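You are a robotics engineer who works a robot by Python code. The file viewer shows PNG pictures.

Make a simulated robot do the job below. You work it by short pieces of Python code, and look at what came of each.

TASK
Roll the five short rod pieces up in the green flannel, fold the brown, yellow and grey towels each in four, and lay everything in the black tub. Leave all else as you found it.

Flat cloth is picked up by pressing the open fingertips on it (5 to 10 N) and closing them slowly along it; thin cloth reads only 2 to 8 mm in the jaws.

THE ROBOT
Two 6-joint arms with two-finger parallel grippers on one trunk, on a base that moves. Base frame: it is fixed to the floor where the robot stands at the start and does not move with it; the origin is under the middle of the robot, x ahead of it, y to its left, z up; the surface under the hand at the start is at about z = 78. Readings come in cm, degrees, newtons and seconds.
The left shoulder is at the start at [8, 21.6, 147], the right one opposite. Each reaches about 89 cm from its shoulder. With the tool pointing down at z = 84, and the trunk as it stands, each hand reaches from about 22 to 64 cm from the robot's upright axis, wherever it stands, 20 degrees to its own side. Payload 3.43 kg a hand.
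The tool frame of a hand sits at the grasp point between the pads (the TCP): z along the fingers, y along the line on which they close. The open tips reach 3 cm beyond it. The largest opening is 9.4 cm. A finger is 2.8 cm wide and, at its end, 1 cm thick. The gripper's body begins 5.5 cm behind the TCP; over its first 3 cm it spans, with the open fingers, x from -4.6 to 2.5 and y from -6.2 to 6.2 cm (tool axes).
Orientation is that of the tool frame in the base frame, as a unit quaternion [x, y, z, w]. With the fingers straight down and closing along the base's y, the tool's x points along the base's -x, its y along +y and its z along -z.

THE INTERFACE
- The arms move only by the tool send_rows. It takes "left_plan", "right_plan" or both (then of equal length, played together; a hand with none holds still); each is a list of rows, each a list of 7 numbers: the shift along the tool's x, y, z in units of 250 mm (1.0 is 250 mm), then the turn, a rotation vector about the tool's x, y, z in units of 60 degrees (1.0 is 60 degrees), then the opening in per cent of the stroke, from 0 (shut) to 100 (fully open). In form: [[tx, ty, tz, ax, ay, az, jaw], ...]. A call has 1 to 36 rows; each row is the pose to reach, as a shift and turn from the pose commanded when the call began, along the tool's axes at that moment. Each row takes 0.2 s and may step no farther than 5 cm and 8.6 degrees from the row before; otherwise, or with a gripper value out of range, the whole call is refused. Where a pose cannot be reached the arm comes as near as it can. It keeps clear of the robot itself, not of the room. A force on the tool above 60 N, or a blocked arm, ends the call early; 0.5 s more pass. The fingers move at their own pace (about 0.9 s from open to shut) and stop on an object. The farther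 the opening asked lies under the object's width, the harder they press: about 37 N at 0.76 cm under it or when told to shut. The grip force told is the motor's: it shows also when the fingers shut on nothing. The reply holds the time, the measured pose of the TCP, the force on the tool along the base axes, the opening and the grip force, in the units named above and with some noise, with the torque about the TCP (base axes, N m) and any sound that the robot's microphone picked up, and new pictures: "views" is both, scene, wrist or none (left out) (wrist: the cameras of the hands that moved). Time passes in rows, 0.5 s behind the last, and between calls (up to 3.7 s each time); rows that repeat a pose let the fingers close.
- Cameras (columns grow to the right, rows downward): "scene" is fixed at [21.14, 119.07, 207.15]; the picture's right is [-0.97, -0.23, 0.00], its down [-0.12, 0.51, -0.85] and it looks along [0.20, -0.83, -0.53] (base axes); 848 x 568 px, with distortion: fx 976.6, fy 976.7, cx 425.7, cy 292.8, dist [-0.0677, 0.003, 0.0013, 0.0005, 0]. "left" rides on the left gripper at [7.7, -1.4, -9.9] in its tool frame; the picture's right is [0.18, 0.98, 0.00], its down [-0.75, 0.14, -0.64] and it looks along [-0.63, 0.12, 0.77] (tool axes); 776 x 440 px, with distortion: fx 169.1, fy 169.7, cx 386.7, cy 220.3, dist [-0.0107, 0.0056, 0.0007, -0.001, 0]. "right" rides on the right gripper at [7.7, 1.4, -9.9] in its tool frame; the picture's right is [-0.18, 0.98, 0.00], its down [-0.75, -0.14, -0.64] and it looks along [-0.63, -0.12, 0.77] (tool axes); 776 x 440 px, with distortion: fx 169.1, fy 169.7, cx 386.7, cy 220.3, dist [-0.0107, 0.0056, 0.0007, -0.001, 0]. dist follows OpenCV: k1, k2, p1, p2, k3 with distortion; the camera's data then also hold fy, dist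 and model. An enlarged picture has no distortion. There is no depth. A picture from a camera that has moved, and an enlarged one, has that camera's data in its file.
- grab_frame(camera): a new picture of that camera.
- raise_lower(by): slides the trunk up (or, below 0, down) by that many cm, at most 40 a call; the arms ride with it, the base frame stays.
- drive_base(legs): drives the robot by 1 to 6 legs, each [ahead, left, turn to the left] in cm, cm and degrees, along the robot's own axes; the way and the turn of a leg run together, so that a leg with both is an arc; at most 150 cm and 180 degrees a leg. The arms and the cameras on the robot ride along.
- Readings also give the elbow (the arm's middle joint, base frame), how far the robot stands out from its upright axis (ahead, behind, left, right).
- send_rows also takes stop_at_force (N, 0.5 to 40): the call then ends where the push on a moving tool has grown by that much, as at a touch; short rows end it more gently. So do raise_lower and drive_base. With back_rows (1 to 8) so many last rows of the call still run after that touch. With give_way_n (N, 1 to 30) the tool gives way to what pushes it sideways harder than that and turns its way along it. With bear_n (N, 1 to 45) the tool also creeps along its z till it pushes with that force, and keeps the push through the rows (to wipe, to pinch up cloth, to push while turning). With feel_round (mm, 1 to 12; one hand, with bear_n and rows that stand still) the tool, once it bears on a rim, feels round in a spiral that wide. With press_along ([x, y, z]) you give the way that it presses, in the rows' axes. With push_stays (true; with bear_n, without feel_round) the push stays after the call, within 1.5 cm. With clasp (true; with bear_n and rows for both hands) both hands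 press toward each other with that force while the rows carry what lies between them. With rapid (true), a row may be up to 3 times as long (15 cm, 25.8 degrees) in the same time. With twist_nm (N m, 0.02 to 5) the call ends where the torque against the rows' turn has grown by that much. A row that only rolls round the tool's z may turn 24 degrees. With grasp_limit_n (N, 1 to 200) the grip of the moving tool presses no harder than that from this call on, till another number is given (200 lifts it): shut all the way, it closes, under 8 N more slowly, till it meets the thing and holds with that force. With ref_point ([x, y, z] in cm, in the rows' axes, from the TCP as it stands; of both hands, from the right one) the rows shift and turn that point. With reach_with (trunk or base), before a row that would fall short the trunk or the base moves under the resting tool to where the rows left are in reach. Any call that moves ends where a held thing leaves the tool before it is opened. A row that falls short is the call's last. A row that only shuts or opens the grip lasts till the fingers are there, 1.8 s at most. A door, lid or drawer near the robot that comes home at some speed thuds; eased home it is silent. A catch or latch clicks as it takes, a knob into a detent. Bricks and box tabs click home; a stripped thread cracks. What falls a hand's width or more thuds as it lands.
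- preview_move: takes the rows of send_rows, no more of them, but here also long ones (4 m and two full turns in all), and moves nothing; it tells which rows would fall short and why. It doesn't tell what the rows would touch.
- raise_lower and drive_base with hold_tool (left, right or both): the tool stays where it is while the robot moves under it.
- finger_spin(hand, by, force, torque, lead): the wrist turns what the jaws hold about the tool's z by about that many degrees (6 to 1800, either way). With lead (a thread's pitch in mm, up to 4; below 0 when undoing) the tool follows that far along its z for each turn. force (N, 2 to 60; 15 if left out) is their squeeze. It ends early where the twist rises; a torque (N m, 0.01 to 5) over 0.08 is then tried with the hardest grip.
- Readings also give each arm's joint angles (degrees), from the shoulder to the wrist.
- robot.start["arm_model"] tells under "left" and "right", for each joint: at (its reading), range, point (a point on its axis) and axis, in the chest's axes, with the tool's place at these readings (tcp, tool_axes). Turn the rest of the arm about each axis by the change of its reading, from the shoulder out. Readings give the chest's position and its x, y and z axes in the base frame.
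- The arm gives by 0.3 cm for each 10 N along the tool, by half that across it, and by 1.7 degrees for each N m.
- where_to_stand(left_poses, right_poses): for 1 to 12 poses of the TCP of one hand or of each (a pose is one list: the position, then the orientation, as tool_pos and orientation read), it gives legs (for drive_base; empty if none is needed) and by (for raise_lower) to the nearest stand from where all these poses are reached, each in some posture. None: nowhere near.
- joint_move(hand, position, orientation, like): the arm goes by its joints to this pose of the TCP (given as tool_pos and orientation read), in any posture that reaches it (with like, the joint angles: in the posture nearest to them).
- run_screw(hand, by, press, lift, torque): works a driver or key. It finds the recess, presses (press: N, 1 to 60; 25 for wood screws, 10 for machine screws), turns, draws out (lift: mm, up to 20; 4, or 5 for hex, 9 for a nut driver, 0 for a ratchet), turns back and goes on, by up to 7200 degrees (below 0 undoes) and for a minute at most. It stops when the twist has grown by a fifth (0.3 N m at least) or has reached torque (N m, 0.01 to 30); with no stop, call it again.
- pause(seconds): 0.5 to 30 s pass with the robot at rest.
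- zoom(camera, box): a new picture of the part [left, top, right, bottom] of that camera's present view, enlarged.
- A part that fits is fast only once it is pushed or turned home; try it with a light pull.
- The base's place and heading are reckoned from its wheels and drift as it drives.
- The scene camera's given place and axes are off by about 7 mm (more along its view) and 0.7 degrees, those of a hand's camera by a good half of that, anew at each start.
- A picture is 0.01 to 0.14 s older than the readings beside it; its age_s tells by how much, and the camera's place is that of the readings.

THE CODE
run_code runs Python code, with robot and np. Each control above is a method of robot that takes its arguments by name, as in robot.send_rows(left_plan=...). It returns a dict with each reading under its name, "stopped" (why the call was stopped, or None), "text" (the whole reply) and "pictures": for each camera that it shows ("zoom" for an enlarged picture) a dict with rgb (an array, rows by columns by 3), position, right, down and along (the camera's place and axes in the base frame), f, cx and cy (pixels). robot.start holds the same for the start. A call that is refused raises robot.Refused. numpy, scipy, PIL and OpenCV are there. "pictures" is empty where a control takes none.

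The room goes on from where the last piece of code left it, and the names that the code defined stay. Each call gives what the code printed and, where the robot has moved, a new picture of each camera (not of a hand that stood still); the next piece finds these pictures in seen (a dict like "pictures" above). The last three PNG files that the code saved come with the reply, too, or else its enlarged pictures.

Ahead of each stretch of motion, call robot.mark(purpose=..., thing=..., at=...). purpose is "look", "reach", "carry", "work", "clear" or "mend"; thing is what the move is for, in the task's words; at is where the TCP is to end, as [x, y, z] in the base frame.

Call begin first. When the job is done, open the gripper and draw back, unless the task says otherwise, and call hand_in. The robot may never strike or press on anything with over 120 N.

Request:
begin()

```text
The code runs in /workdir/runs/start0.
t: 0.0
left_tool_pos: [54.73, 9.67, 99.98]
left_orientation: [0.0, 1.0, 0.0, 0.0]
left_wrist_force: [0.0, 0.0, 0.0]
left_torque: [0.0, 0.0, 0.0]
left_grip_width: 9.41
left_grip_force: 0.0
left_joint angles: [-14.3, 21.6, 0.0, 85.6, 0.0, -107.1, 14.3]
left_elbow: [24.2, 17.4, 114.7]
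right_tool_pos: [40.84, -33.14, 99.97]
right_orientation: [0.0, 1.0, 0.0, 0.0]
right_wrist_force: [0.0, 0.0, 0.0]
right_torque: [0.0, 0.0, 0.0]
right_grip_width: 9.41
right_grip_force: 0.1
right_joint angles: [19.4, 1.0, 0.0, 113.2, 0.0, -114.2, -19.4]
right_elbow: [12.1, -23.0, 110.8]
trunk travel left (down, up): [-80.2, 3.8]
robot x, y, heading: [-0.04, 0.03, 0.2]
stands out: [59.0, 33.0, 30.0, 39.0]
chest position: [0.03, -0.01, 147.0]
chest axes: [[1.0, 0.0, -0.0002], [0.0, 1.0, 0.0], [0.0002, 0.0, 1.0]]
at 0 s; pictures: scene, right, left
```

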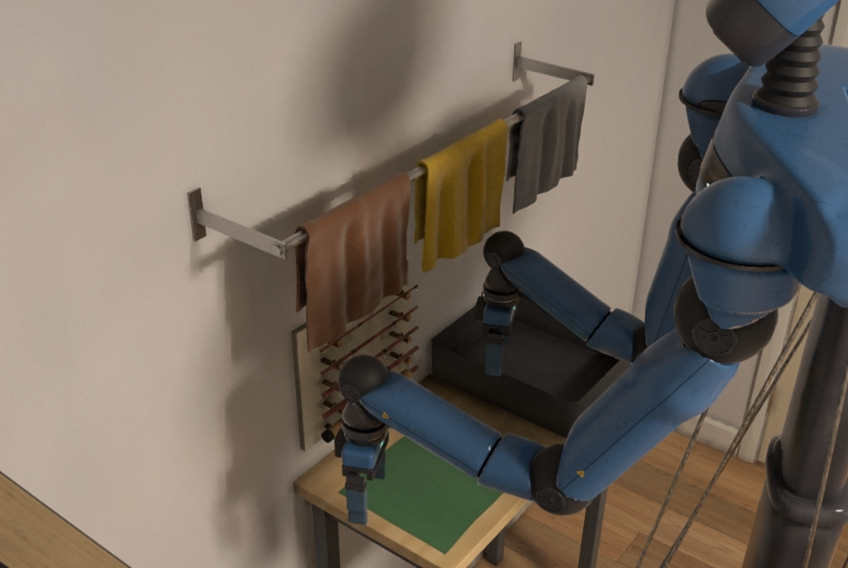

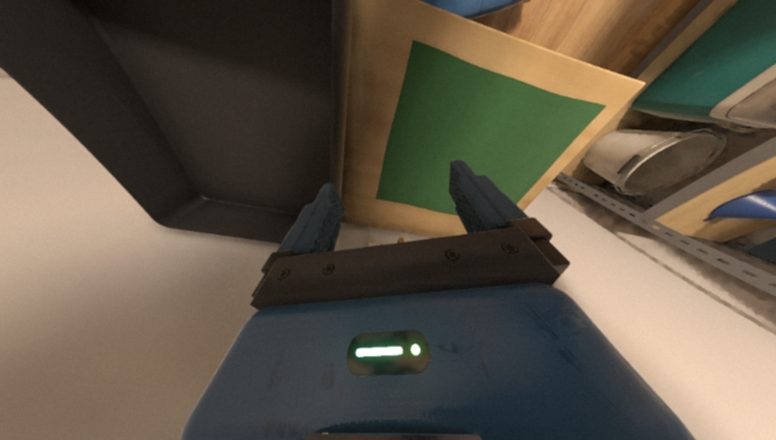

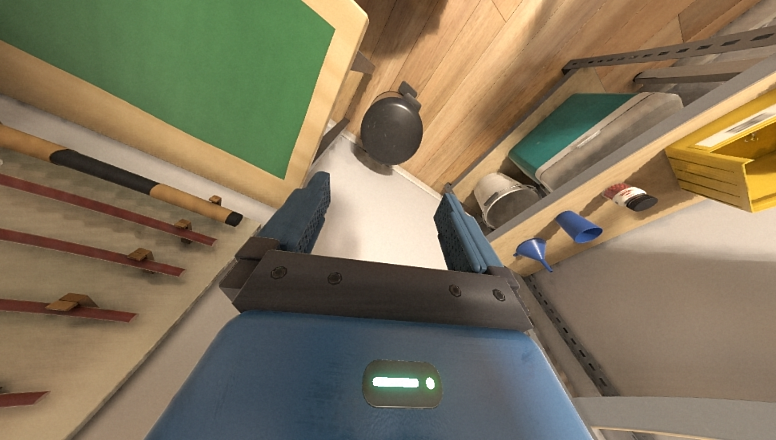

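```python
import numpy as np, cv2, json
from PIL import Image
print(robot.start.keys())
for k,v in robot.start.items():
    if k not in ('pictures','text'): print(k, v)
for c,p in robot.start['pictures'].items():
    print(c, {k:(v if k!='rgb' else v.shape) for k,v in p.items()})
z1=robot.zoom(camera='scene', box=[270,240,450,470])
z2=robot.zoom(camera='scene', box=[280,280,640,568])
z3=robot.zoom(camera='scene', box=[170,30,610,370])
print({k:(v if k!='rgb' else v.shape) for k,v in z1['pictures']['zoom'].items()})
```

```text
dict_keys(['stopped', 'text', 't', 'left_tool_pos', 'left_orientation', 'left_wrist_force', 'left_torque', 'left_grip_width', 'left_grip_force', 'left_joint angles', 'left_elbow', 'right_tool_pos', 'right_orientation', 'right_wrist_force', 'right_torque', 'right_grip_width', 'right_grip_force', 'right_joint angles', 'right_elbow', 'trunk travel left (down, up)', 'robot x, y, heading', 'stands out', 'chest position', 'chest axes', 'pictures', 'arm_model'])
stopped None
t 0.0
left_tool_pos [54.73, 9.67, 99.98]
left_orientation [0.0, 1.0, 0.0, 0.0]
left_wrist_force [0.0, 0.0, 0.0]
left_torque [0.0, 0.0, 0.0]
left_grip_width 9.41
left_grip_force 0.0
left_joint angles [-14.3, 21.6, 0.0, 85.6, 0.0, -107.1, 14.3]
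left_elbow [24.2, 17.4, 114.7]
right_tool_pos [40.84, -33.14, 99.97]
right_orientation [0.0, 1.0, 0.0, 0.0]
right_wrist_force [0.0, 0.0, 0.0]
right_torque [0.0, 0.0, 0.0]
right_grip_width 9.41
right_grip_force 0.1
right_joint angles [19.4, 1.0, 0.0, 113.2, 0.0, -114.2, -19.4]
right_elbow [12.1, -23.0, 110.8]
trunk travel left (down, up) [-80.2, 3.8]
robot x, y, heading [-0.04, 0.03, 0.2]
stands out [59.0, 33.0, 30.0, 39.0]
chest position [0.03, -0.01, 147.0]
chest axes [[1.0, 0.0, -0.0002], [0.0, 1.0, 0.0], [0.0002, 0.0, 1.0]]
arm_model {'left': {'at': [-14.28, 21.57, 0.0, 85.59, 0.0, -107.15, 14.3], 'range': [[-107.0, 107.0], [-66.0, 124.0], [0.0, 0.0], [2.0, 147.0], [-164.0, 164.0], [-115.0, 115.0], [-172.0, 172.0]], 'point': [[7.97, 21.57, 10.21], [7.97, 21.57, 0.02], [11.84, 20.58, -10.09], [24.22, 17.43, -32.32], [34.69, 14.77, -32.86], [54.68, 9.68, -26.48], [54.69, 9.68, -33.48]], 'axis': [[-0.0002, 0.0, 1.0], [-0.2467, -0.9691, 0.0], [0.0, 0.0, 0.0], [-0.2467, -0.9691, 0.0], [-0.9259, 0.2357, -0.2952], [-0.2467, -0.9691, 0.0], [-0.0004, 0.0001, 1.0]], 'slides': [False, False, False, False, False, False, False], 'tcp': [54.69, 9.68, -46.98], 'tool_axes': [[-1.0, -0.0004, -0.0004], [-0.0004, 1.0, -0.0001], [0.0004, -0.0001, -1.0]]}, 'right': {'at': [19.42, 0.97, 0.0, 113.25, -0.01, -114.23, -19.43], 'range': [[-107.0, 107.0], [-66.0, 124.0], [0.0, 0.0], [2.0, 147.0], [-164.0, 164.0], [-115.0, 115.0], [-172.0, 172.0]], 'point': [[7.97, -21.56, 10.21], [7.97, -21.56, 0.02], [8.15, -21.62, -10.85], [12.05, -22.99, -36.15], [22.22, -26.58, -35.36], [40.79, -33.13, -26.49], [40.79, -33.13, -33.49]], 'axis': [[0.0002, 0.0, -1.0], [-0.3325, -0.9431, 0.0], [0.0, 0.0, 0.0], [-0.3325, -0.9431, 0.0], [0.86, -0.3032, 0.4104], [-0.3326, -0.9431, 0.0002], [-0.0001, -0.0002, -1.0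]], 'slides': [False, False, False, False, False, False, False], 'tcp': [40.79, -33.13, -46.99], 'tool_axes': [[-1.0, -0.0002, 0.0001], [-0.0002, 1.0, -0.0002], [-0.0001, -0.0002, -1.0]]}}
scene {'position': array([ 21.14, 119.07, 207.15]), 'right': array([-0.9728, -0.2317,  0.    ]), 'down': array([-0.1225,  0.5142, -0.8489]), 'along': array([ 0.1967, -0.8258, -0.5286]), 'f': 976.6, 'cx': 425.7, 'cy': 292.8, 'fy': 976.7, 'dist': array([-0.0677,  0.003 ,  0.0013,  0.0005,  0.    ]), 'model': 'radial', 'age_s': 0.088, 'rgb': (568, 848, 3)}
right {'position': array([ 33.15, -31.65, 109.82]), 'right': array([ 1.837e-01,  9.829e-01, -2.000e-04]), 'down': array([ 0.7534, -0.1407,  0.6423]), 'along': array([ 0.6313, -0.1181, -0.7664]), 'f': 169.1, 'cx': 386.7, 'cy': 220.3, 'fy': 169.7, 'dist': array([-0.0107,  0.0056,  0.0007, -0.001 ,  0.    ]), 'model': 'radial', 'age_s': 0.074, 'rgb': (440, 776, 3)}
left {'position': array([ 47.  ,   8.3 , 109.94]), 'right': array([-1.849e-01,  9.827e-01, -2.000e-04]), 'down': array([0.7529, 0.1418, 0.6426]), 'along': array([ 0.6316,  0.1187, -0.7662]), 'f': 169.1, 'cx': 386.7, 'cy': 220.3, 'fy': 169.7, 'dist': array([-0.0107,  0.0056,  0.0007, -0.001 ,  0.    ]), 'model': 'radial', 'age_s': 0.066, 'rgb': (440, 776, 3)}
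{'position': array([ 21.14, 119.07, 207.15]), 'right': array([-0.9728, -0.2317,  0.    ]), 'down': array([-0.1225,  0.5142, -0.8489]), 'along': array([ 0.1967, -0.8258, -0.5286]), 'f': 2420.5, 'cx': 587.4, 'cy': 131.0, 'age_s': 0.088, 'rgb': (572, 848, 3)}
at 0 s; pictures: 002_zoom.png, 003_zoom.png, 004_zoom.png
```

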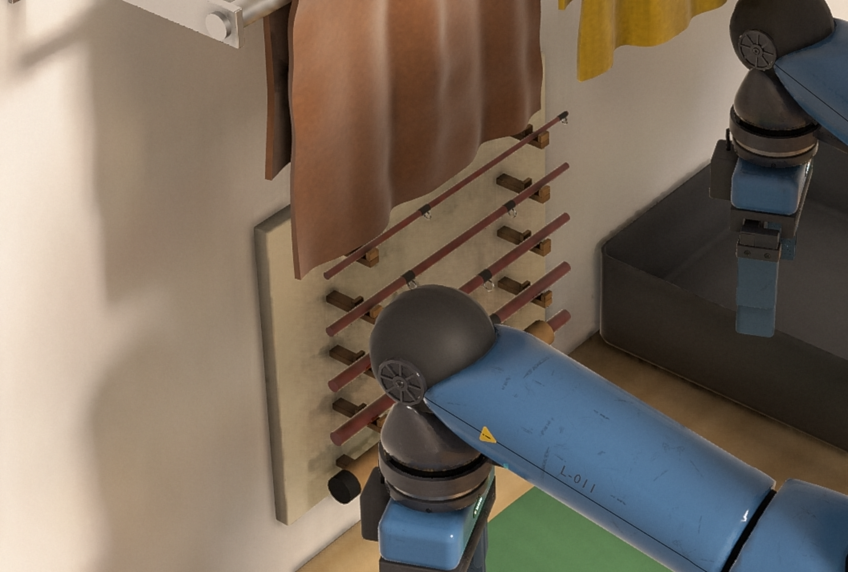

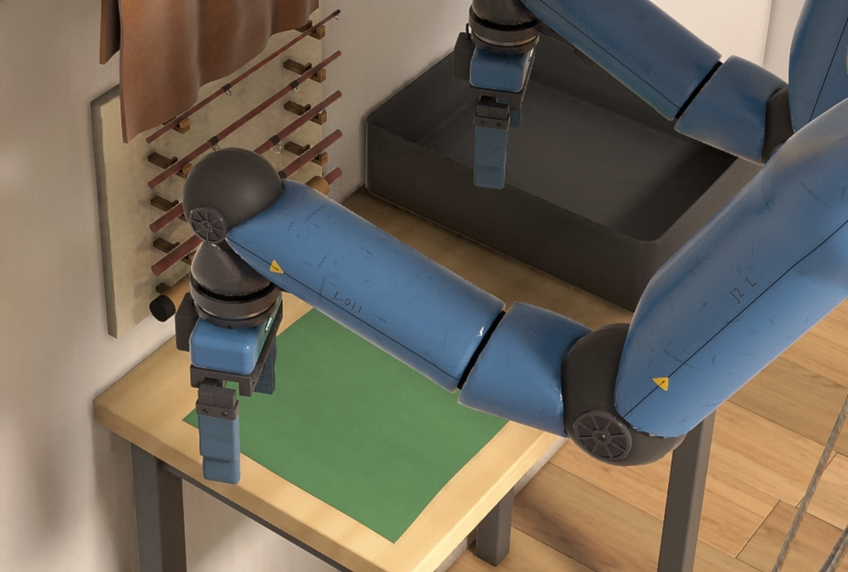

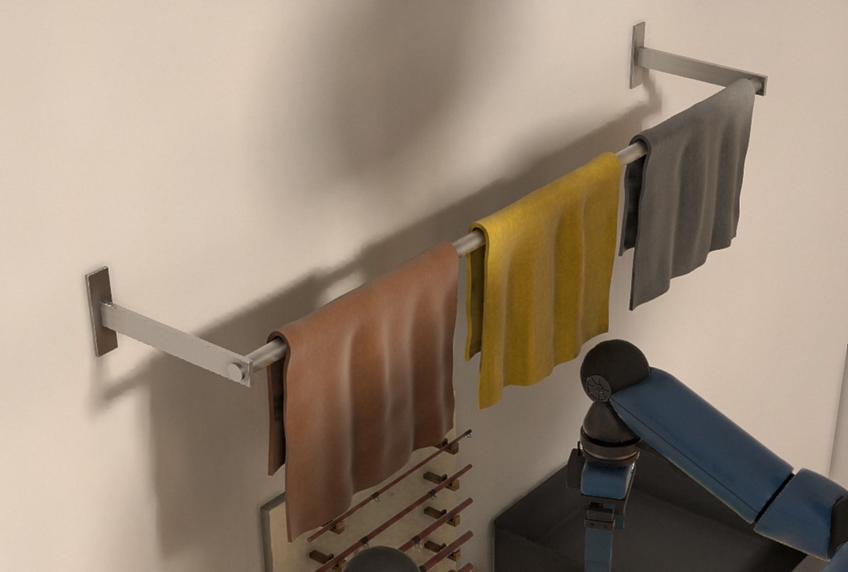

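```python
from scipy.spatial.transform import Rotation as Rot, Slerp
np.set_printoptions(precision=2, suppress=True, linewidth=160)
def ray(p,u,v):
    fx=p['f']; fy=p.get('fy',fx)
    if 'dist' in p and p['dist'] is not None:
        K=np.array([[fx,0,p['cx']],[0,fy,p['cy']],[0,0,1.]])
        x,y=cv2.undistortPoints(np.array([[[u,v]]],float),K,np.array(p['dist'],float))[0,0]
    else:
        x=(u-p['cx'])/fx; y=(v-p['cy'])/fy
    d=x*np.array(p['right'])+y*np.array(p['down'])+np.array(p['along'])
    return np.array(p['position'],float), d/np.linalg.norm(d)
def onz(p,u,v,z):
    o,d=ray(p,u,v); return o+d*(z-o[2])/d[2]
def onplane(p,u,v,p0,n):
    o,d=ray(p,u,v); n=np.array(n,float); return o+d*((np.array(p0)-o)@n)/(d@n)
def proj(p,X):
    X=np.atleast_2d(np.array(X,float))-p['position']
    c=np.stack([X@p['right'],X@p['down'],X@p['along']],1)
    fx=p['f']; fy=p.get('fy',fx)
    K=np.array([[fx,0,p['cx']],[0,fy,p['cy']],[0,0,1.]])
    dist=np.array(p['dist'],float) if 'dist' in p else np.zeros(5)
    uv,_=cv2.projectPoints(c,np.zeros(3),np.zeros(3),K,dist)
    return uv[:,0]
def tri(*obs):
    A=np.zeros((3,3)); b=np.zeros(3); rs=[]
    for p,u,v in obs:
        o,d=ray(p,u,v); M=np.eye(3)-np.outer(d,d); A+=M; b+=M@o; rs.append((o,M))
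    X=np.linalg.solve(A,b)
    return X, [round(float(np.linalg.norm(M@(X-o))),2) for o,M in rs]
S0=robot.start['pictures']['scene']; L0=robot.start['pictures']['left']; R0=robot.start['pictures']['right']
Z1=z1['pictures']['zoom']; Z2=z2['pictures']['zoom']; Z3=z3['pictures']['zoom']
def up(p,name,box=None,s=2):
    im=Image.fromarray(p['rgb'])
    if box: im=im.crop(box)
    im=im.resize((int(im.width*s),int(im.height*s)),Image.BICUBIC); im.save(name)
up(L0,'a.png',s=2); up(R0,'b.png',s=2)
print('flannel near-left', tri((Z2,394,542),(L0,336,29),(R0,605,105)))
print('flannel far-left', tri((Z2,183,419),(L0,284,179)))
for n,(p,u,v) in dict(nl=(Z2,394,542),fl=(Z2,183,419),fr=(Z2,314,309),Lnl=(L0,336,29),Lfl=(L0,284,179),Rnl=(R0,605,105),Rnr=(R0,413,40),Rfr=(R0,377,198),tab_fl=(Z2,93,402),Rtab_nl=(R0,645,83),Ltab_nl=(L0,368,17)).items():
    print(n,onz(p,u,v,78))
```

```text
flannel near-left (array([43.9 ,  1.33, 78.33]), [1.8, 0.45, 1.4])
flannel far-left (array([ 69.05, -11.72,  75.08]), [0.85, 0.85])
nl [45.8   0.85 78.  ]
fl [68.75 -9.65 78.  ]
fr [ 60.59 -28.13  78.  ]
Lnl [43.44  1.1  78.  ]
Lfl [66.38 -9.48 78.  ]
Rnl [42.55  1.37 78.  ]
Rnr [ 29.95 -27.55  78.  ]
Rfr [ 52.66 -37.48  78.  ]
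tab_fl [77.93 -9.87 78.  ]
Rtab_nl [40.73  5.11 78.  ]
Ltab_nl [41.7   4.98 78.  ]
at 0 s; pictures: a.png, b.png
```

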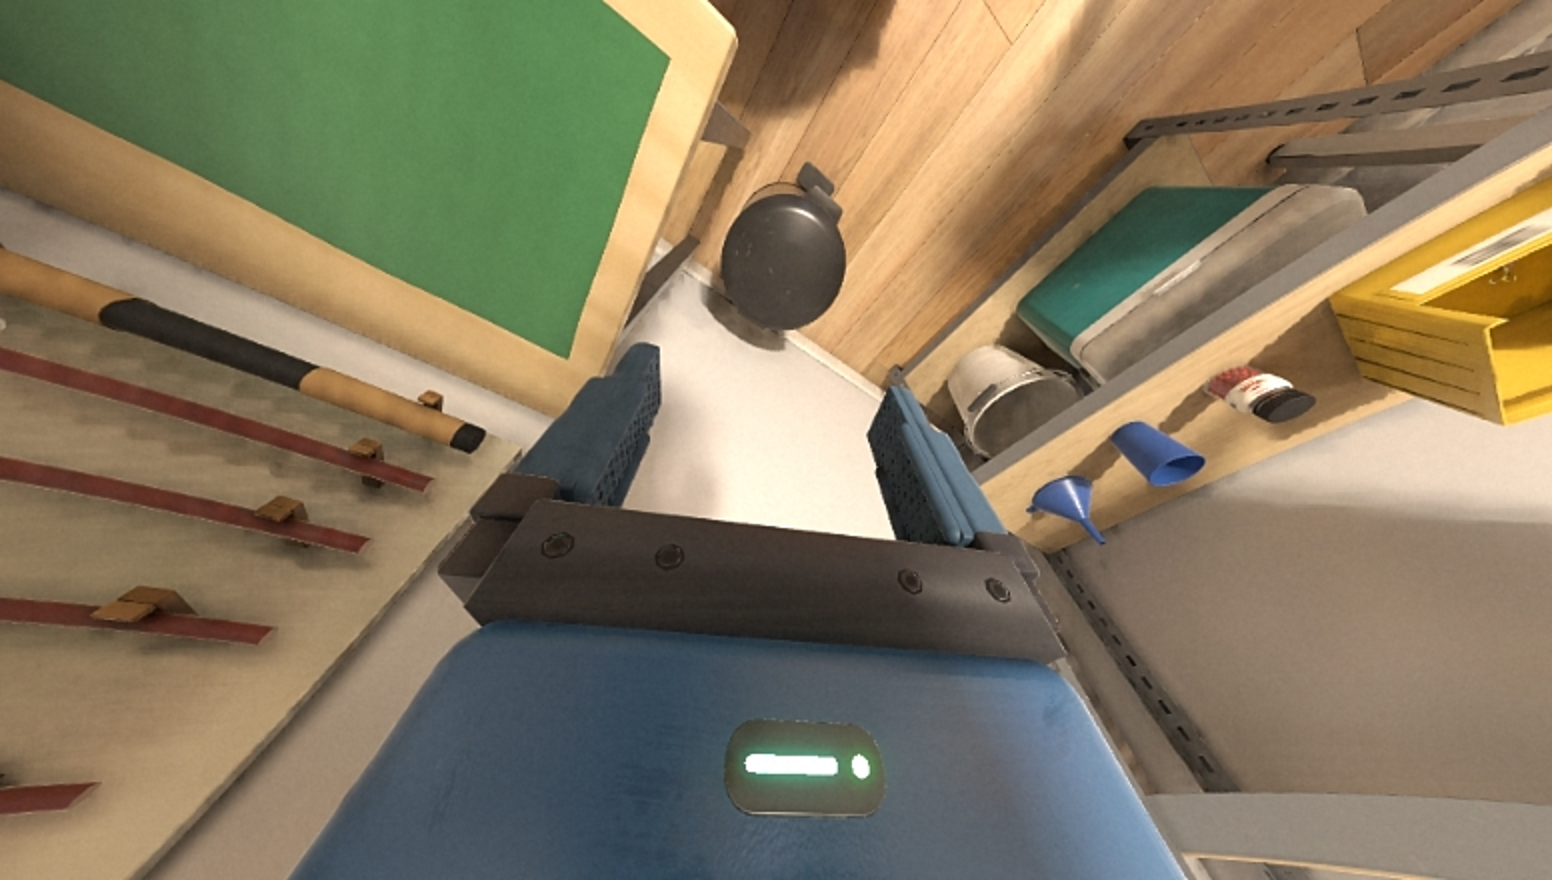

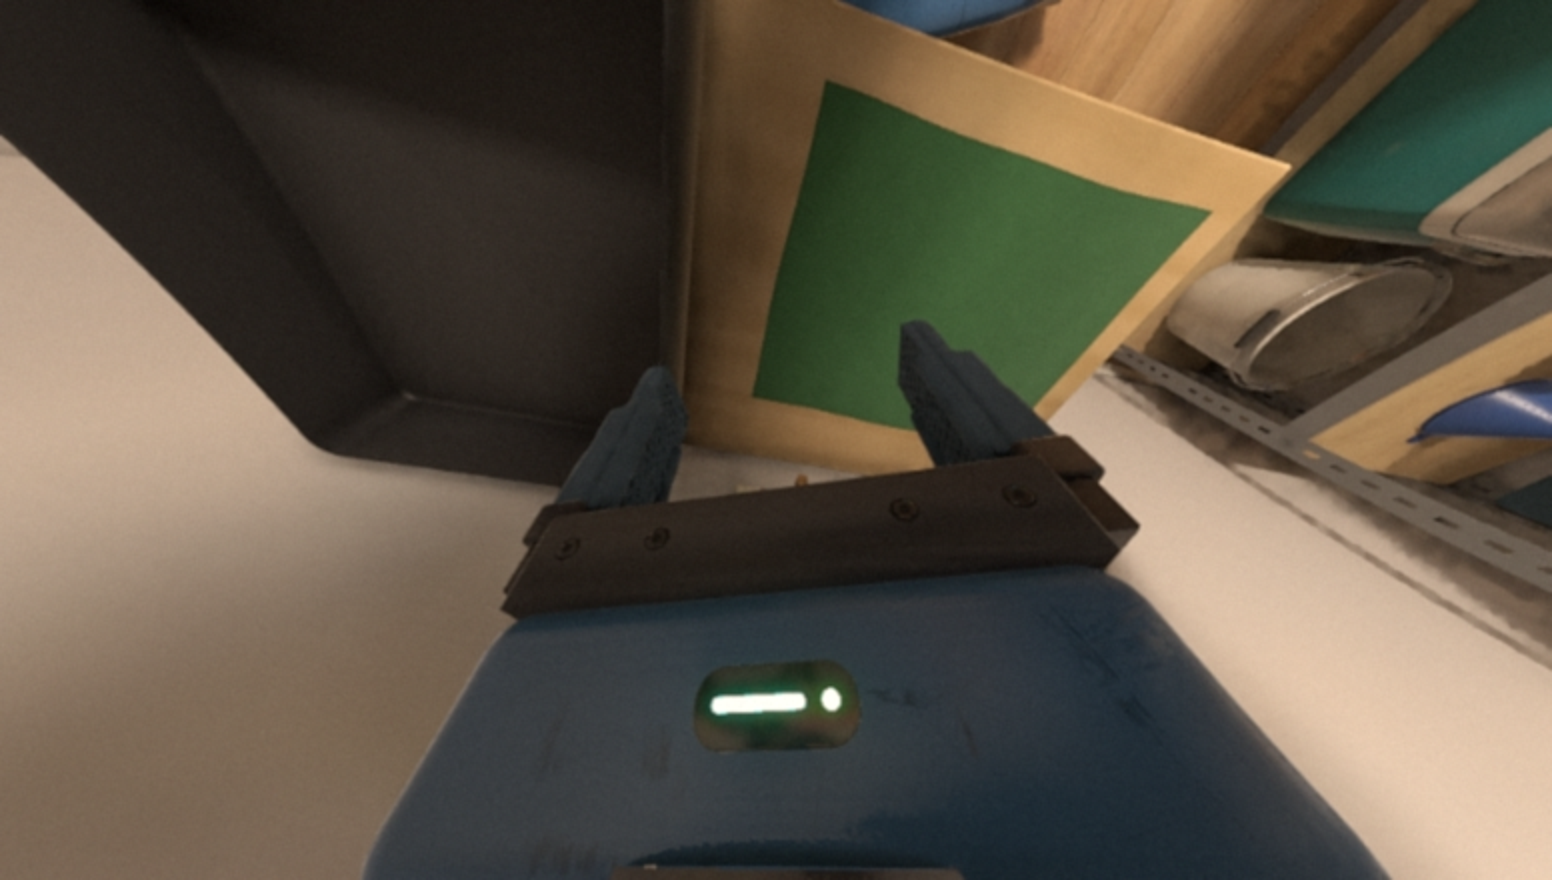

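```python
def zm(cam,box):
    return robot.zoom(camera=cam,box=[int(b) for b in box])['pictures']['zoom']
A1=zm('scene',[285,440,425,540])
A2=zm('scene',[420,290,560,390])
A3=zm('scene',[400,470,545,567])
```

```text
at 0 s; pictures: 005_zoom.png, 006_zoom.png, 007_zoom.png
```

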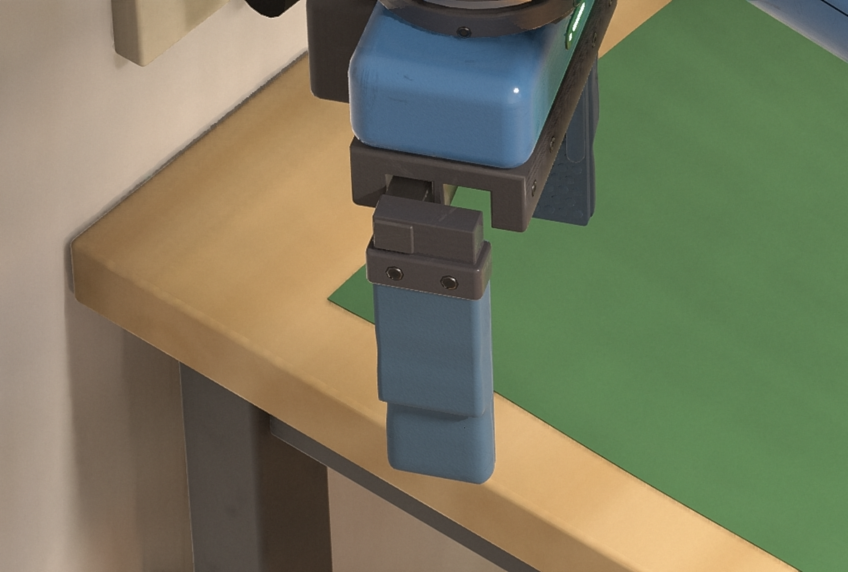

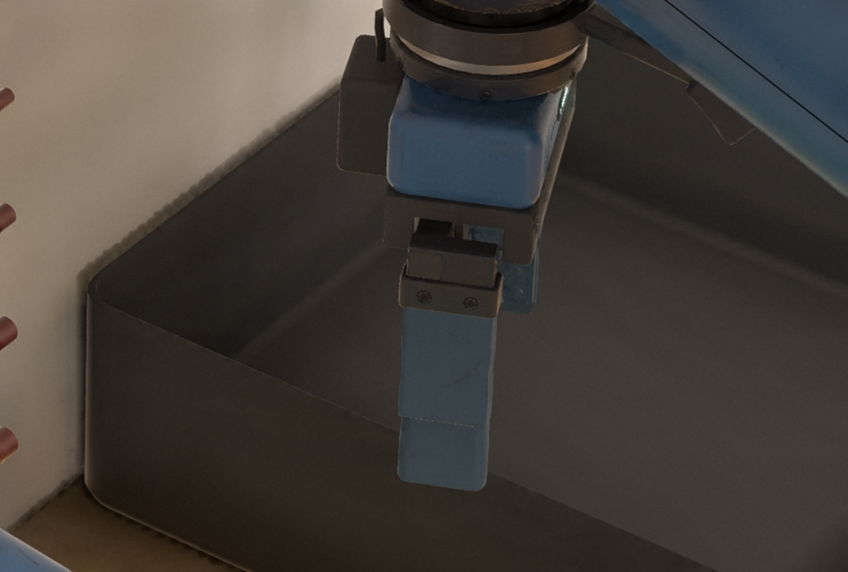

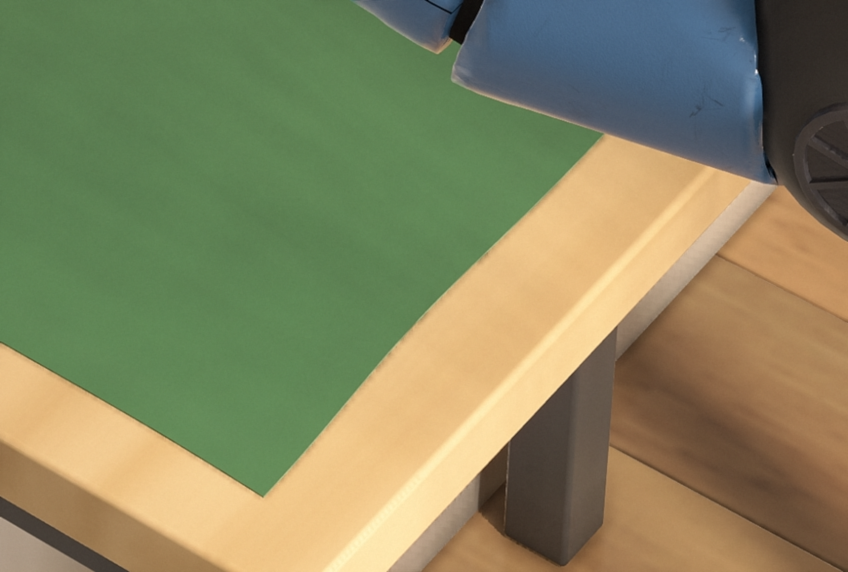

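```python
B1=zm('left',[0,100,300,440])
B2=zm('left',[200,0,420,220])
B3=zm('right',[330,0,660,250])
```

```text
at 0 s; pictures: 008_zoom.png, 009_zoom.png, 010_zoom.png
```

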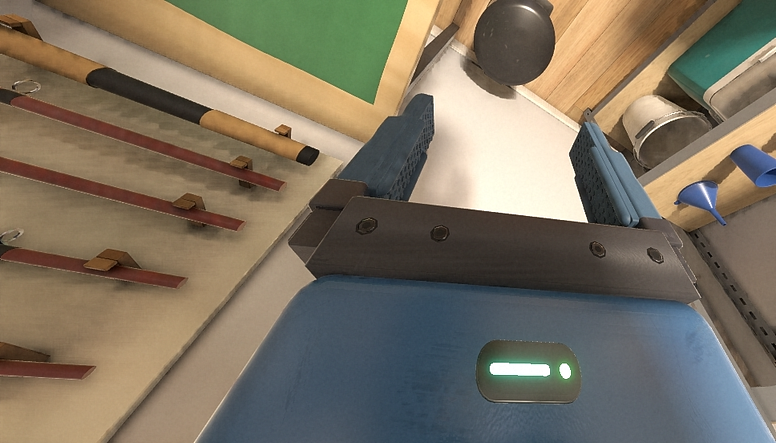

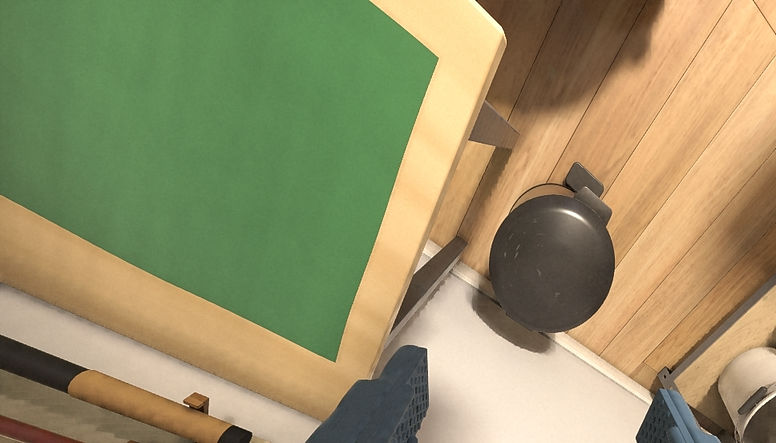

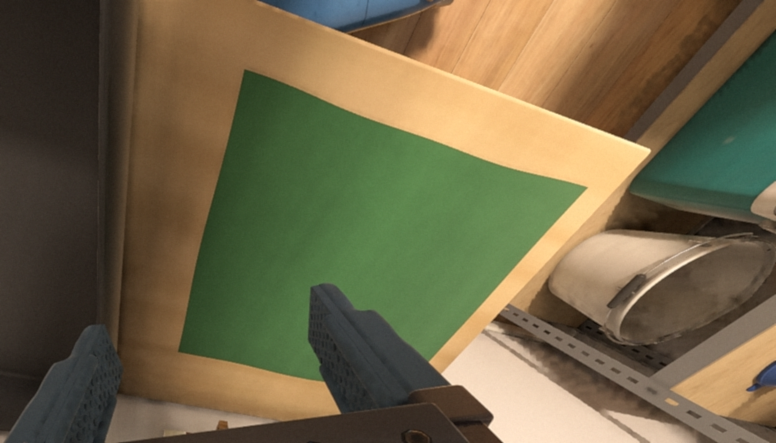

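```python
print(proj(A1,[[54.73,15.37,97],[54.73,4.97,97]]), proj(A2,[[40.84,-27.44,97],[40.84,-37.84,97]]))
print(A1['f'],A2['f'])
for n,(p,u,v) in dict(Lnl=(B2,438,58),Lfl=(B2,335,362),Rnl=(B3,587,187),Rnr=(B3,245,69),Rfr=(B3,179,351),Snl=(A3,264,496),Sfl=(A1,329,299)).items():
    print(n,onz(p,u,v,78.2))
print(tri((B2,438,58),(B3,587,187)))
```

```text
[[508.56 491.06]
 [609.46 233.66]] [[506.65 495.97]
 [556.6  318.8 ]]
5527.7 5579.1
Lnl [43.49  1.03 78.2 ]
Lfl [66.48 -9.42 78.2 ]
Rnl [42.61  1.39 78.2 ]
Rnr [ 29.95 -27.56  78.2 ]
Rfr [ 52.58 -37.65  78.2 ]
Snl [45.72  1.15 78.2 ]
Sfl [68.7  -9.32 78.2 ]
(array([43.04,  1.18, 78.24]), [0.47, 0.47])
at 0 s; pictures: none, as the robot has not moved
```

```python
from scipy.optimize import least_squares
def corr(p,x):
    q=dict(p); R=Rot.from_rotvec(np.radians(x[:3])).as_matrix()
    for k in ('right','down','along'): q[k]=R@np.array(p[k])
    q['position']=np.array(p['position'])+x[3:6]
    return q
cal=[(A1,[54.73,15.3,97],(440,477),3),(A2,[40.84,-27.5,97],(442,487),3),(A3,[43.15,1.15,78.2],(264,496),10),(A1,[66.2,-9.4,78.2],(329,299),14)]
def res(x):
    r=[]
    for p,X,uv,s in cal: r+=list((proj(corr(p,x),X)[0]-uv)/s)
    return np.r_[r,x[:3]/0.5,x[3:]/0.5]
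sol=least_squares(res,np.zeros(6)); SX=sol.x; print(SX,res(SX))
def SC(p): return corr(p,SX)
yaw=np.radians(-24.0)
U=np.array([np.cos(yaw),np.sin(yaw),0]); V=np.array([-np.sin(yaw),np.cos(yaw),0]); Zv=np.array([0,0,1.])
def uv(X): X=np.array(X); return np.array([X@U,X@V,X[2]])
def W(u,v,z): return u*U+v*V+z*Zv
for n,(p,a,b) in dict(nl=(A3,264,496),fl=(A1,329,299),tabfl=(A1,73,243),tabfar=(A1,305,55),tabnear1=(A3,700,172),tabnear2=(A3,335,565),tableft=(A1,375,390),tableft2=(A3,150,505),tubfl=(A2,90,490),tubleft=(Z2,640,305)).items():
    X=onz(SC(p),a,b,78.1); print(n,X,uv(X))
for n,(p,u,v) in dict(Lnl=(B2,438,58),Lfl=(B2,335,362),Rnl=(B3,587,187),Rnr=(B3,245,69),Rfr=(B3,179,351),Rtab1=(B3,650,151),Rtab2=(B3,262,2),tub1=(B3,135,20),tub2=(B3,120,350)).items():
    print(n,uv(onz(p,u,v,78.2)))
C1=zm('scene',[285,270,425,365])
C2=zm('scene',[285,360,425,455])
C3=zm('scene',[420,260,660,440])
```

```text
[-0.04  0.61 -0.33 -0.14  0.04  0.03] [-0.22 -0.03 -0.12 -0.06  1.13  0.4   0.32 -0.13 -0.09  1.22 -0.65 -0.29  0.08  0.06]
nl [43.53  0.98 78.1 ] [39.37 18.6  78.1 ]
fl [66.36 -9.39 78.1 ] [64.44 18.42 78.1 ]
tabfl [75.48 -9.9  78.1 ] [72.99 21.65 78.1 ]
tabfar [ 70.81 -20.78  78.1 ] [73.14  9.81 78.1 ]
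tabnear1 [ 32.81 -15.72  78.1 ] [36.37 -1.02 78.1 ]
tabnear2 [40.92  3.12 78.1 ] [36.11 19.5  78.1 ]
tableft [63.64 -5.72 78.1 ] [60.47 20.66 78.1 ]
tableft2 [46.77  2.13 78.1 ] [41.86 20.97 78.1 ]
tubfl [ 57.35 -49.2   78.1 ] [ 72.4  -21.62  78.1 ]
tubleft [ 25.7  -36.59  78.1 ] [ 38.37 -22.97  78.1 ]
Lnl [39.31 18.63 78.2 ]
Lfl [64.57 18.43 78.2 ]
Rnl [38.37 18.6  78.2 ]
Rnr [ 38.57 -13.    78.2 ]
Rfr [ 63.35 -13.01  78.2 ]
Rtab1 [35.23 21.07 78.2 ]
Rtab2 [ 35.42 -12.91  78.2 ]
tub1 [ 38.14 -21.    78.2 ]
tub2 [ 64.91 -20.16  78.2 ]
at 0 s; pictures: 011_zoom.png, 012_zoom.png, 013_zoom.png
```

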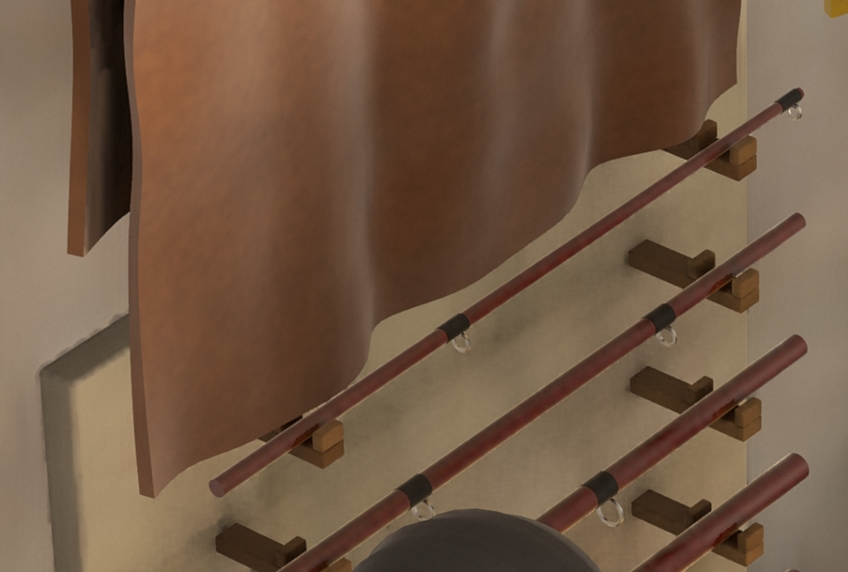

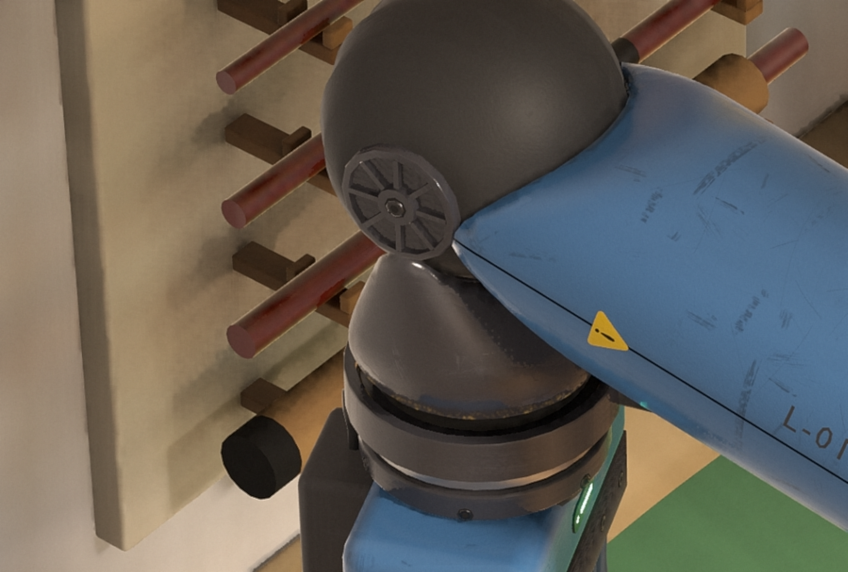

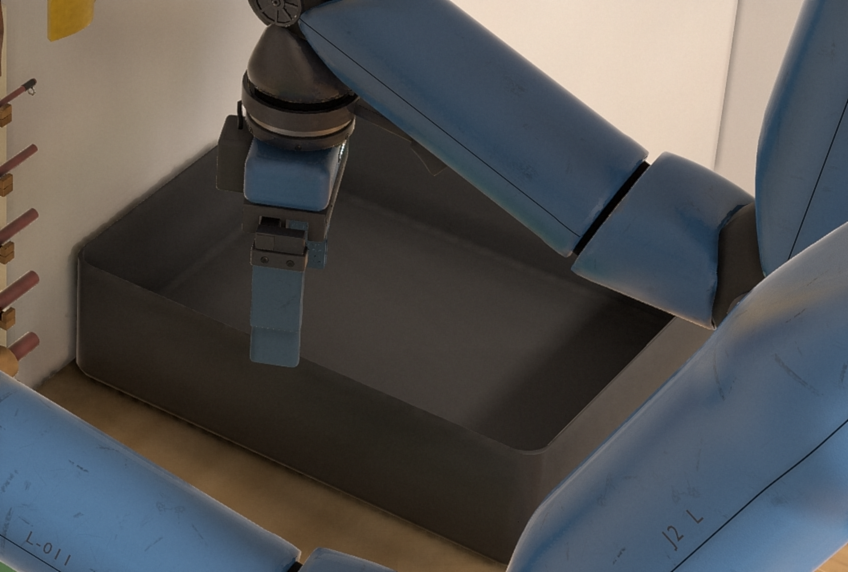

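```python
ends=[((C1,216,488),(B1,92,372),(C1,800,94)),((C2,225,83),(B1,186,282),(C1,800,218)),((C2,233,214),(B1,243,226),(C1,801,342)),((C2,240,342),(B1,283,186),(C1,801,464)),((C2,250,462),(B1,313,156),(C2,799,39))]
for s,l,r in ends:
    X,e=tri((SC(s[0]),s[1],s[2]),l); Xr=onplane(SC(r[0]),r[1],r[2],X,U)
    print(uv(X),e,uv(Xr))
X,e=tri((SC(C2),124,549),(B1,343,163)); print('board',uv(X),e)
wall=73.6
for n,(p,a,b) in dict(brL_top=(Z3,95,270),brL_bot=(Z3,105,352),brL_mid=(Z3,108,315),brR_mid=(Z3,643,57),board_top=(C1,42,372)).items():
    print(n,uv(onplane(SC(p),a,b,W(wall,0,0),U)))
D1=zm('scene',[175,175,375,310])
D2=zm('scene',[380,100,560,280])
D3=zm('scene',[480,30,640,225])
```

```text
[ 68.4   16.82 108.08] [0.03, 0.03] [ 68.4  -11.   108.01]
[ 68.43  16.82 103.13] [0.02, 0.02] [ 68.43 -11.08 103.2 ]
[68.41 16.79 98.28] [0.06, 0.06] [ 68.41 -11.16  98.27]
[68.6  16.61 93.19] [0.09, 0.09] [ 68.6  -11.46  93.09]
[68.72 16.39 88.08] [0.02, 0.02] [ 68.72 -11.58  88.11]
board [72.05 18.8  84.63] [0.14, 0.14]
brL_top [ 73.6   35.91 145.02]
brL_bot [ 73.6   35.97 136.98]
brL_mid [ 73.6   35.12 140.33]
brR_mid [ 73.6  -52.79 140.55]
board_top [ 73.6   18.41 110.8 ]
at 0 s; pictures: 014_zoom.png, 015_zoom.png, 016_zoom.png
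```

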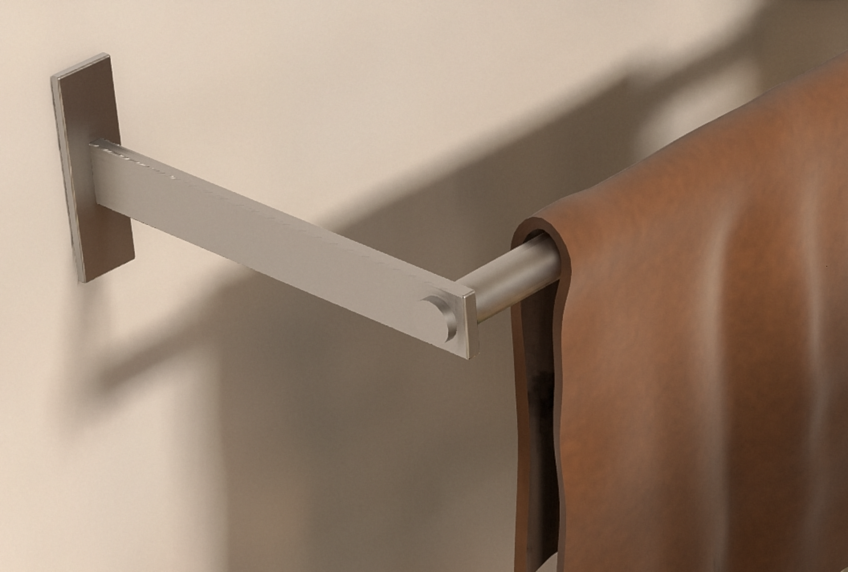

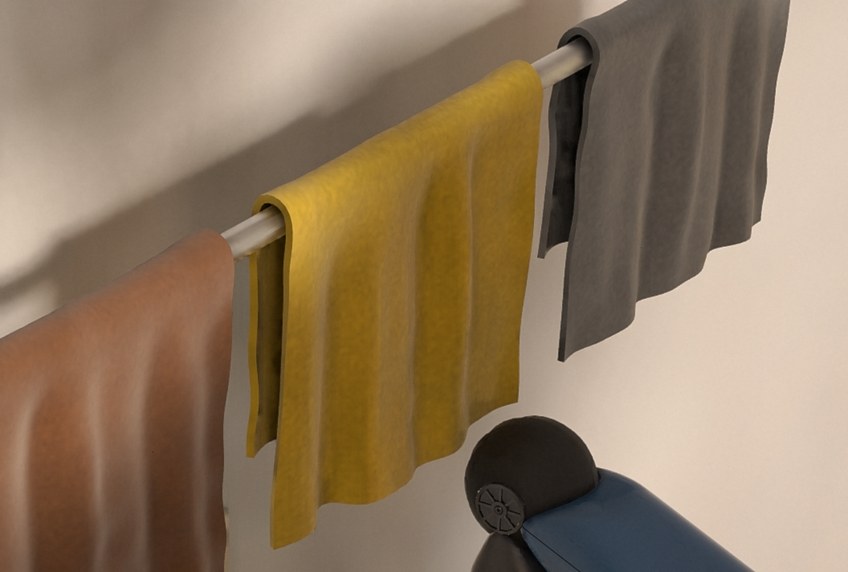

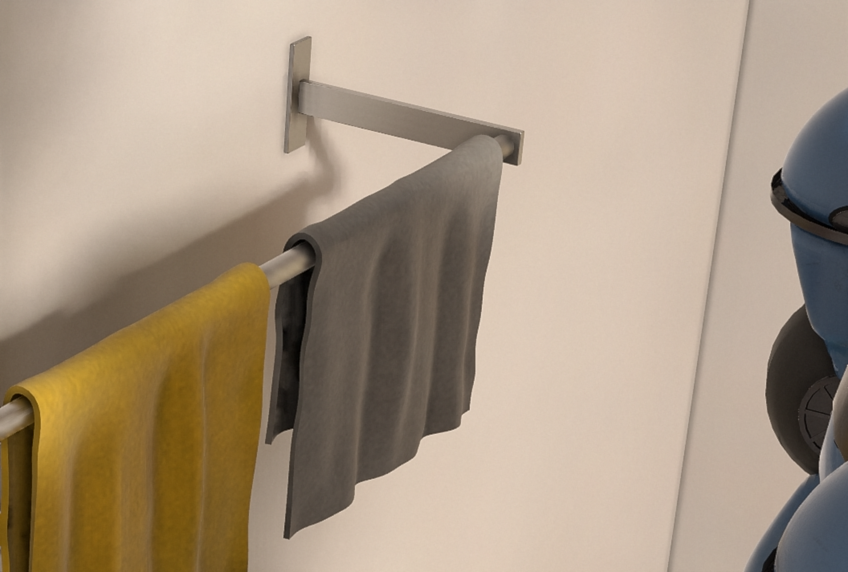

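```python
Xb=onplane(SC(D1),92,172,W(73.3,0,0),U); print('bracket root',uv(Xb))
Xe=onz(SC(D1),431,320,Xb[2]); print('rail end',uv(Xe), uv(onplane(SC(D1),431,320,Xb+0.6*V,V)))
Xb2=onplane(SC(D3),301,96,W(73.3,0,0),U); print('bracket root R',uv(Xb2))
print('rail end R',uv(onz(SC(D3),510,146,Xb2[2])),uv(onplane(SC(D3),510,146,Xb2,V)))
for ru in (56.,):
  for n,(p,a,b,du) in dict(brown_L_top=(D1,540,220,0),brown_R_top=(D2,215,230,0),yel_L_top=(D2,270,195,0),yel_R_top=(D2,522,62,0),grey_L_top=(D2,578,30,0),grey_R_top=(D3,485,136,0),
      brown_FL=(C1,148,496,-1.1),brown_BL=(C1,76,256,1.1),brown_FR=(C1,737,82,-1.1),yel_FL=(D2,274,548,-1.1),yel_BL=(D2,250,457,1.1),yel_FR=(D2,517,402,-1.1),grey_FL=(D2,561,361,-1.1),grey_BL=(D2,541,258,1.1),grey_FR=(D3,469,410,-1.1)).items():
    print(n,uv(onplane(SC(p),a,b,W(ru+du,0,0),U)))
# tub
for n,(p,a,b) in dict(b1=(C3,85,378),b2=(C3,300,478),b3=(C3,505,562)).items(): print(n,uv(onz(SC(p),a,b,78.1)))
for z in (87,88,89,90):
    print(z,[uv(onz(SC(p),a,b,z))[:2] for p,a,b in [(C3,85,260),(C3,300,358),(C3,530,450),(C3,670,320),(C3,215,148)]], [uv(onz(R0,a,b,z))[:2] for a,b in [(160,226),(332,100),(280,242),(0,68)]])
print('tub floor', [uv(onz(R0,a,b,78.5))[:2] for a,b in [(203,197),(100,30)]], uv(onz(SC(C3),170,290,78.5)))
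```

```text
bracket root [ 73.3   36.11 141.03]
rail end [ 56.77  36.35 141.03] [ 56.38  36.71 141.33]
bracket root R [ 73.3  -51.36 141.13]
rail end R [ 56.52 -51.52 141.13] [ 56.44 -51.36 141.2 ]
brown_L_top [ 56.    31.85 143.08]
brown_R_top [ 56.     8.93 142.98]
yel_L_top [ 56.     4.49 143.27]
yel_R_top [ 56.   -18.35 143.12]
grey_L_top [ 56.   -24.05 143.24]
grey_R_top [ 56.   -46.72 143.28]
brown_FL [ 54.9   33.14 122.87]
brown_BL [ 57.1   32.86 128.9 ]
brown_FR [ 54.9    9.59 123.47]
yel_FL [ 54.9    5.32 123.59]
yel_BL [ 57.1    4.58 128.  ]
yel_FR [ 54.9  -18.07 122.49]
grey_FL [ 54.9  -22.72 123.28]
grey_BL [ 57.1  -23.35 129.09]
grey_FR [ 54.9  -46.25 123.79]
b1 [ 71.32 -20.83  78.1 ]
b2 [ 53.57 -20.8   78.1 ]
b3 [ 38.54 -21.73  78.1 ]
87 [array([ 72.3 , -21.93]), array([ 54.64, -21.6 ]), array([ 38.02, -22.4 ]), array([ 37.58, -40.19]), array([ 73.33, -38.93])] [array([ 72.51, -50.5 ]), array([ 46.3, -20.9]), array([ 72.06, -30.2 ]), array([ 51.87, -51.15])]
88 [array([ 71.46, -20.77]), array([ 53.94, -20.45]), array([ 37.46, -21.24]), array([ 37.02, -38.88]), array([ 72.47, -37.63])] [array([ 71.23, -48.97]), array([ 46.16, -20.66]), array([ 70.8 , -29.56]), array([ 51.49, -49.58])]
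89 [array([ 70.61, -19.61]), array([ 53.25, -19.29]), array([ 36.9 , -20.08]), array([ 36.47, -37.57]), array([ 71.62, -36.33])] [array([ 69.94, -47.43]), array([ 46.03, -20.42]), array([ 69.53, -28.91]), array([ 51.11, -48.02])]
90 [array([ 69.77, -18.45]), array([ 52.55, -18.13]), array([ 36.34, -18.91]), array([ 35.91, -36.26]), array([ 70.77, -35.03])] [array([ 68.66, -45.89]), array([ 45.89, -20.18]), array([ 68.26, -28.26]), array([ 50.72, -46.45])]
tub floor [array([ 71.5 , -49.64]), array([ 47.39, -50.25])] [ 72.43 -32.51  78.5 ]
at 0 s; pictures: none, as the robot has not moved
```

```python
AM=robot.start['arm_model']
JI=[0,1,3,4,5,6]
def fk(side,q):
    m=AM[side]; R=np.eye(3); t=np.zeros(3); pts=[]; axs=[]
    for i in range(7):
        a=np.array(m['axis'][i],float); p=np.array(m['point'][i],float)
        pts.append(R@p+t); axs.append(R@a)
        if i==2: continue
        Ri=Rot.from_rotvec(a/np.linalg.norm(a)*np.radians(q[i]-m['at'][i])).as_matrix()
        t=t+R@(p-Ri@p); R=R@Ri
    return R@np.array(m['tcp'])+t, R@np.array(m['tool_axes']).T, np.array(pts), np.array(axs)
def chestT(bu,bv,hd,cz):
    return W(bu,bv,cz), Rot.from_euler('z',np.degrees(yaw)+hd,degrees=True).as_matrix()
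def ik(side,P,R,q0,ch,it=60):
    c,Rc=ch; p=Rc.T@(np.array(P)-c); Rt=Rc.T@R; q=np.array(q0,float); rg=np.array(AM[side]['range'])
    for k in range(it):
        x,Rx,pts,axs=fk(side,q)
        e=np.r_[p-x,20*Rot.from_matrix(Rt@Rx.T).as_rotvec()]
        if np.linalg.norm(e)<0.01: break
        J=np.array([np.r_[np.cross(axs[i],x-pts[i]),20*axs[i]] for i in JI]).T
        dq=J.T@np.linalg.solve(J@J.T+0.5*np.eye(6),e)
        dq*=min(1,0.3/np.abs(dq).max())
        q[JI]+=np.degrees(dq); q=np.clip(q,rg[:,0],rg[:,1])
    return q,float(np.linalg.norm(e))
UVZ=np.stack([U,V,Zv],1)
def ori(zd,xd):
    z=UVZ@np.array(zd,float); z/=np.linalg.norm(z); x=UVZ@np.array(xd,float); x-=z*(x@z); x/=np.linalg.norm(x)
    return np.stack([x,np.cross(z,x),z],1)
def oriU(tilt,cam):  # jaws close in the u-z plane; tilt 0 = down, 90 = at the wall; cam=+1: camera on the left
    t=np.radians(tilt); return ori([np.sin(t),0,-np.cos(t)],[0,cam,0])
qL=robot.start['left_joint angles']; qR=robot.start['right_joint angles']
print(fk('left',qL)[0],fk('right',qR)[0])
for cz in (147,140,134):
  ch=chestT(0,2.8,0,cz); print('cz',cz)
  for cam in (1,-1):
    q=np.array(qR); q[6]+=80*cam*-1
    for (u,z,t) in [(47,82,0),(55,95,45),(66.5,108.5,80),(66.5,98.5,70),(66.5,89,60)]:
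        q,e=ik('right',W(u,2.8,z),oriU(t,cam),q,ch); print(' cam',cam,(u,z,t),q.round(0),round(e,2))
for n,(p,a,b) in dict(pegL_tip=(C1,335,445),pegR_tip=(C1,748,160),pegR2=(C1,750,292)).items():
    print(n,[uv(onplane(SC(p),a,b,W(uu,0,0),U)) for uu in (67.3,)])
print(uv(onplane(SC(C1),640,255,W(72.05,0,0),U)),uv(onplane(SC(C2),236,131,W(72.05,0,0),U)))
print('dia', [d*np.linalg.norm(W(68.4,16.8,z)-S0['position'])/C2['f'] for d,z in [(18,108),(23,103),(28,98),(34,93),(72,88)]])
```

```text
[ 54.73   9.65 -46.95] [ 40.82 -33.12 -47.  ]
cz 147
 cam 1 (47, 82, 0) [-29.  18.   0.  58.   0. -76. 119.] 0.0
 cam 1 (55, 95, 45) [-34.   5.   0.  88. -28. -57. 131.] 0.0
 cam 1 (66.5, 108.5, 80) [-29.  13.   0.  82. -62. -33. 153.] 0.0
 cam 1 (66.5, 98.5, 70) [-29.  16.   0.  66. -63. -31. 160.] 0.0
 cam 1 (66.5, 89, 60) [-28.  25.   0.  40. -71. -25. 172.] 0.78
 cam -1 (47, 82, 0) [-29.  18.   0.  58.   0. -76. -61.] 0.0
 cam -1 (55, 95, 45) [-34.   5.   0.  88. -28. -57. -49.] 0.0
 cam -1 (66.5, 108.5, 80) [-29.  13.   0.  82. -62. -33. -27.] 0.0
 cam -1 (66.5, 98.5, 70) [-29.  16.   0.  66. -63. -31. -20.] 0.0
 cam -1 (66.5, 89, 60) [-28.  25.   0.  40. -71. -25.  -6.] 0.0
cz 140
 cam 1 (47, 82, 0) [-29.  15.   0.  76.   0. -91. 119.] 0.0
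 cam 1 (55, 95, 45) [-34.   6.   0. 100. -25. -68. 125.] 0.0
 cam 1 (66.5, 108.5, 80) [-29.  14.   0.  93. -48. -40. 136.] 0.0
 cam 1 (66.5, 98.5, 70) [-29.  15.   0.  81. -47. -38. 140.] 0.0
 cam 1 (66.5, 89, 60) [-28.  19.   0.  64. -45. -35. 144.] 0.0
 cam -1 (47, 82, 0) [-29.  15.   0.  76.   0. -91. -61.] 0.01
 cam -1 (55, 95, 45) [-34.   6.   0. 100. -25. -68. -55.] 0.0
 cam -1 (66.5, 108.5, 80) [-29.  14.   0.  93. -48. -40. -44.] 0.0
 cam -1 (66.5, 98.5, 70) [-29.  15.   0.  81. -47. -38. -40.] 0.0
 cam -1 (66.5, 89, 60) [-28.  19.   0.  64. -45. -35. -36.] 0.0
cz 134
 cam 1 (47, 82, 0) [ -29.   15.    0.   87.    0. -101.  119.] 0.0
 cam 1 (55, 95, 45) [-34.   8.   0. 108. -24. -78. 120.] 0.0
 cam 1 (66.5, 108.5, 80) [-29.  17.   0. 101. -41. -47. 126.] 0.0
 cam 1 (66.5, 98.5, 70) [-29.  16.   0.  91. -39. -46. 130.] 0.0
 cam 1 (66.5, 89, 60) [-28.  17.   0.  77. -36. -44. 133.] 0.0
 cam -1 (47, 82, 0) [ -29.   15.    0.   87.    0. -101.  -61.] 0.0
 cam -1 (55, 95, 45) [-34.   8.   0. 108. -24. -78. -60.] 0.0
 cam -1 (66.5, 108.5, 80) [-29.  17.   0. 101. -41. -47. -54.] 0.0
 cam -1 (66.5, 98.5, 70) [-29.  16.   0.  91. -39. -46. -50.] 0.0
 cam -1 (66.5, 89, 60) [-28.  17.   0.  77. -36. -44. -47.] 0.0
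pegL_tip [array([ 67.3 ,  12.9 , 107.88])]
pegR_tip [array([ 67.3 ,  -6.86, 107.97])]
pegR2 [array([ 67.3 ,  -6.97, 102.9 ])]
[ 72.05  -7.23 102.27] [72.05 12.74 97.2 ]
dia [np.float64(0.528009049489241), np.float64(0.686220908696062), np.float64(0.8498927983716756), np.float64(1.0501209741714168), np.float64(2.2631559014044917)]
at 0 s; pictures: none, as the robot has not moved
```

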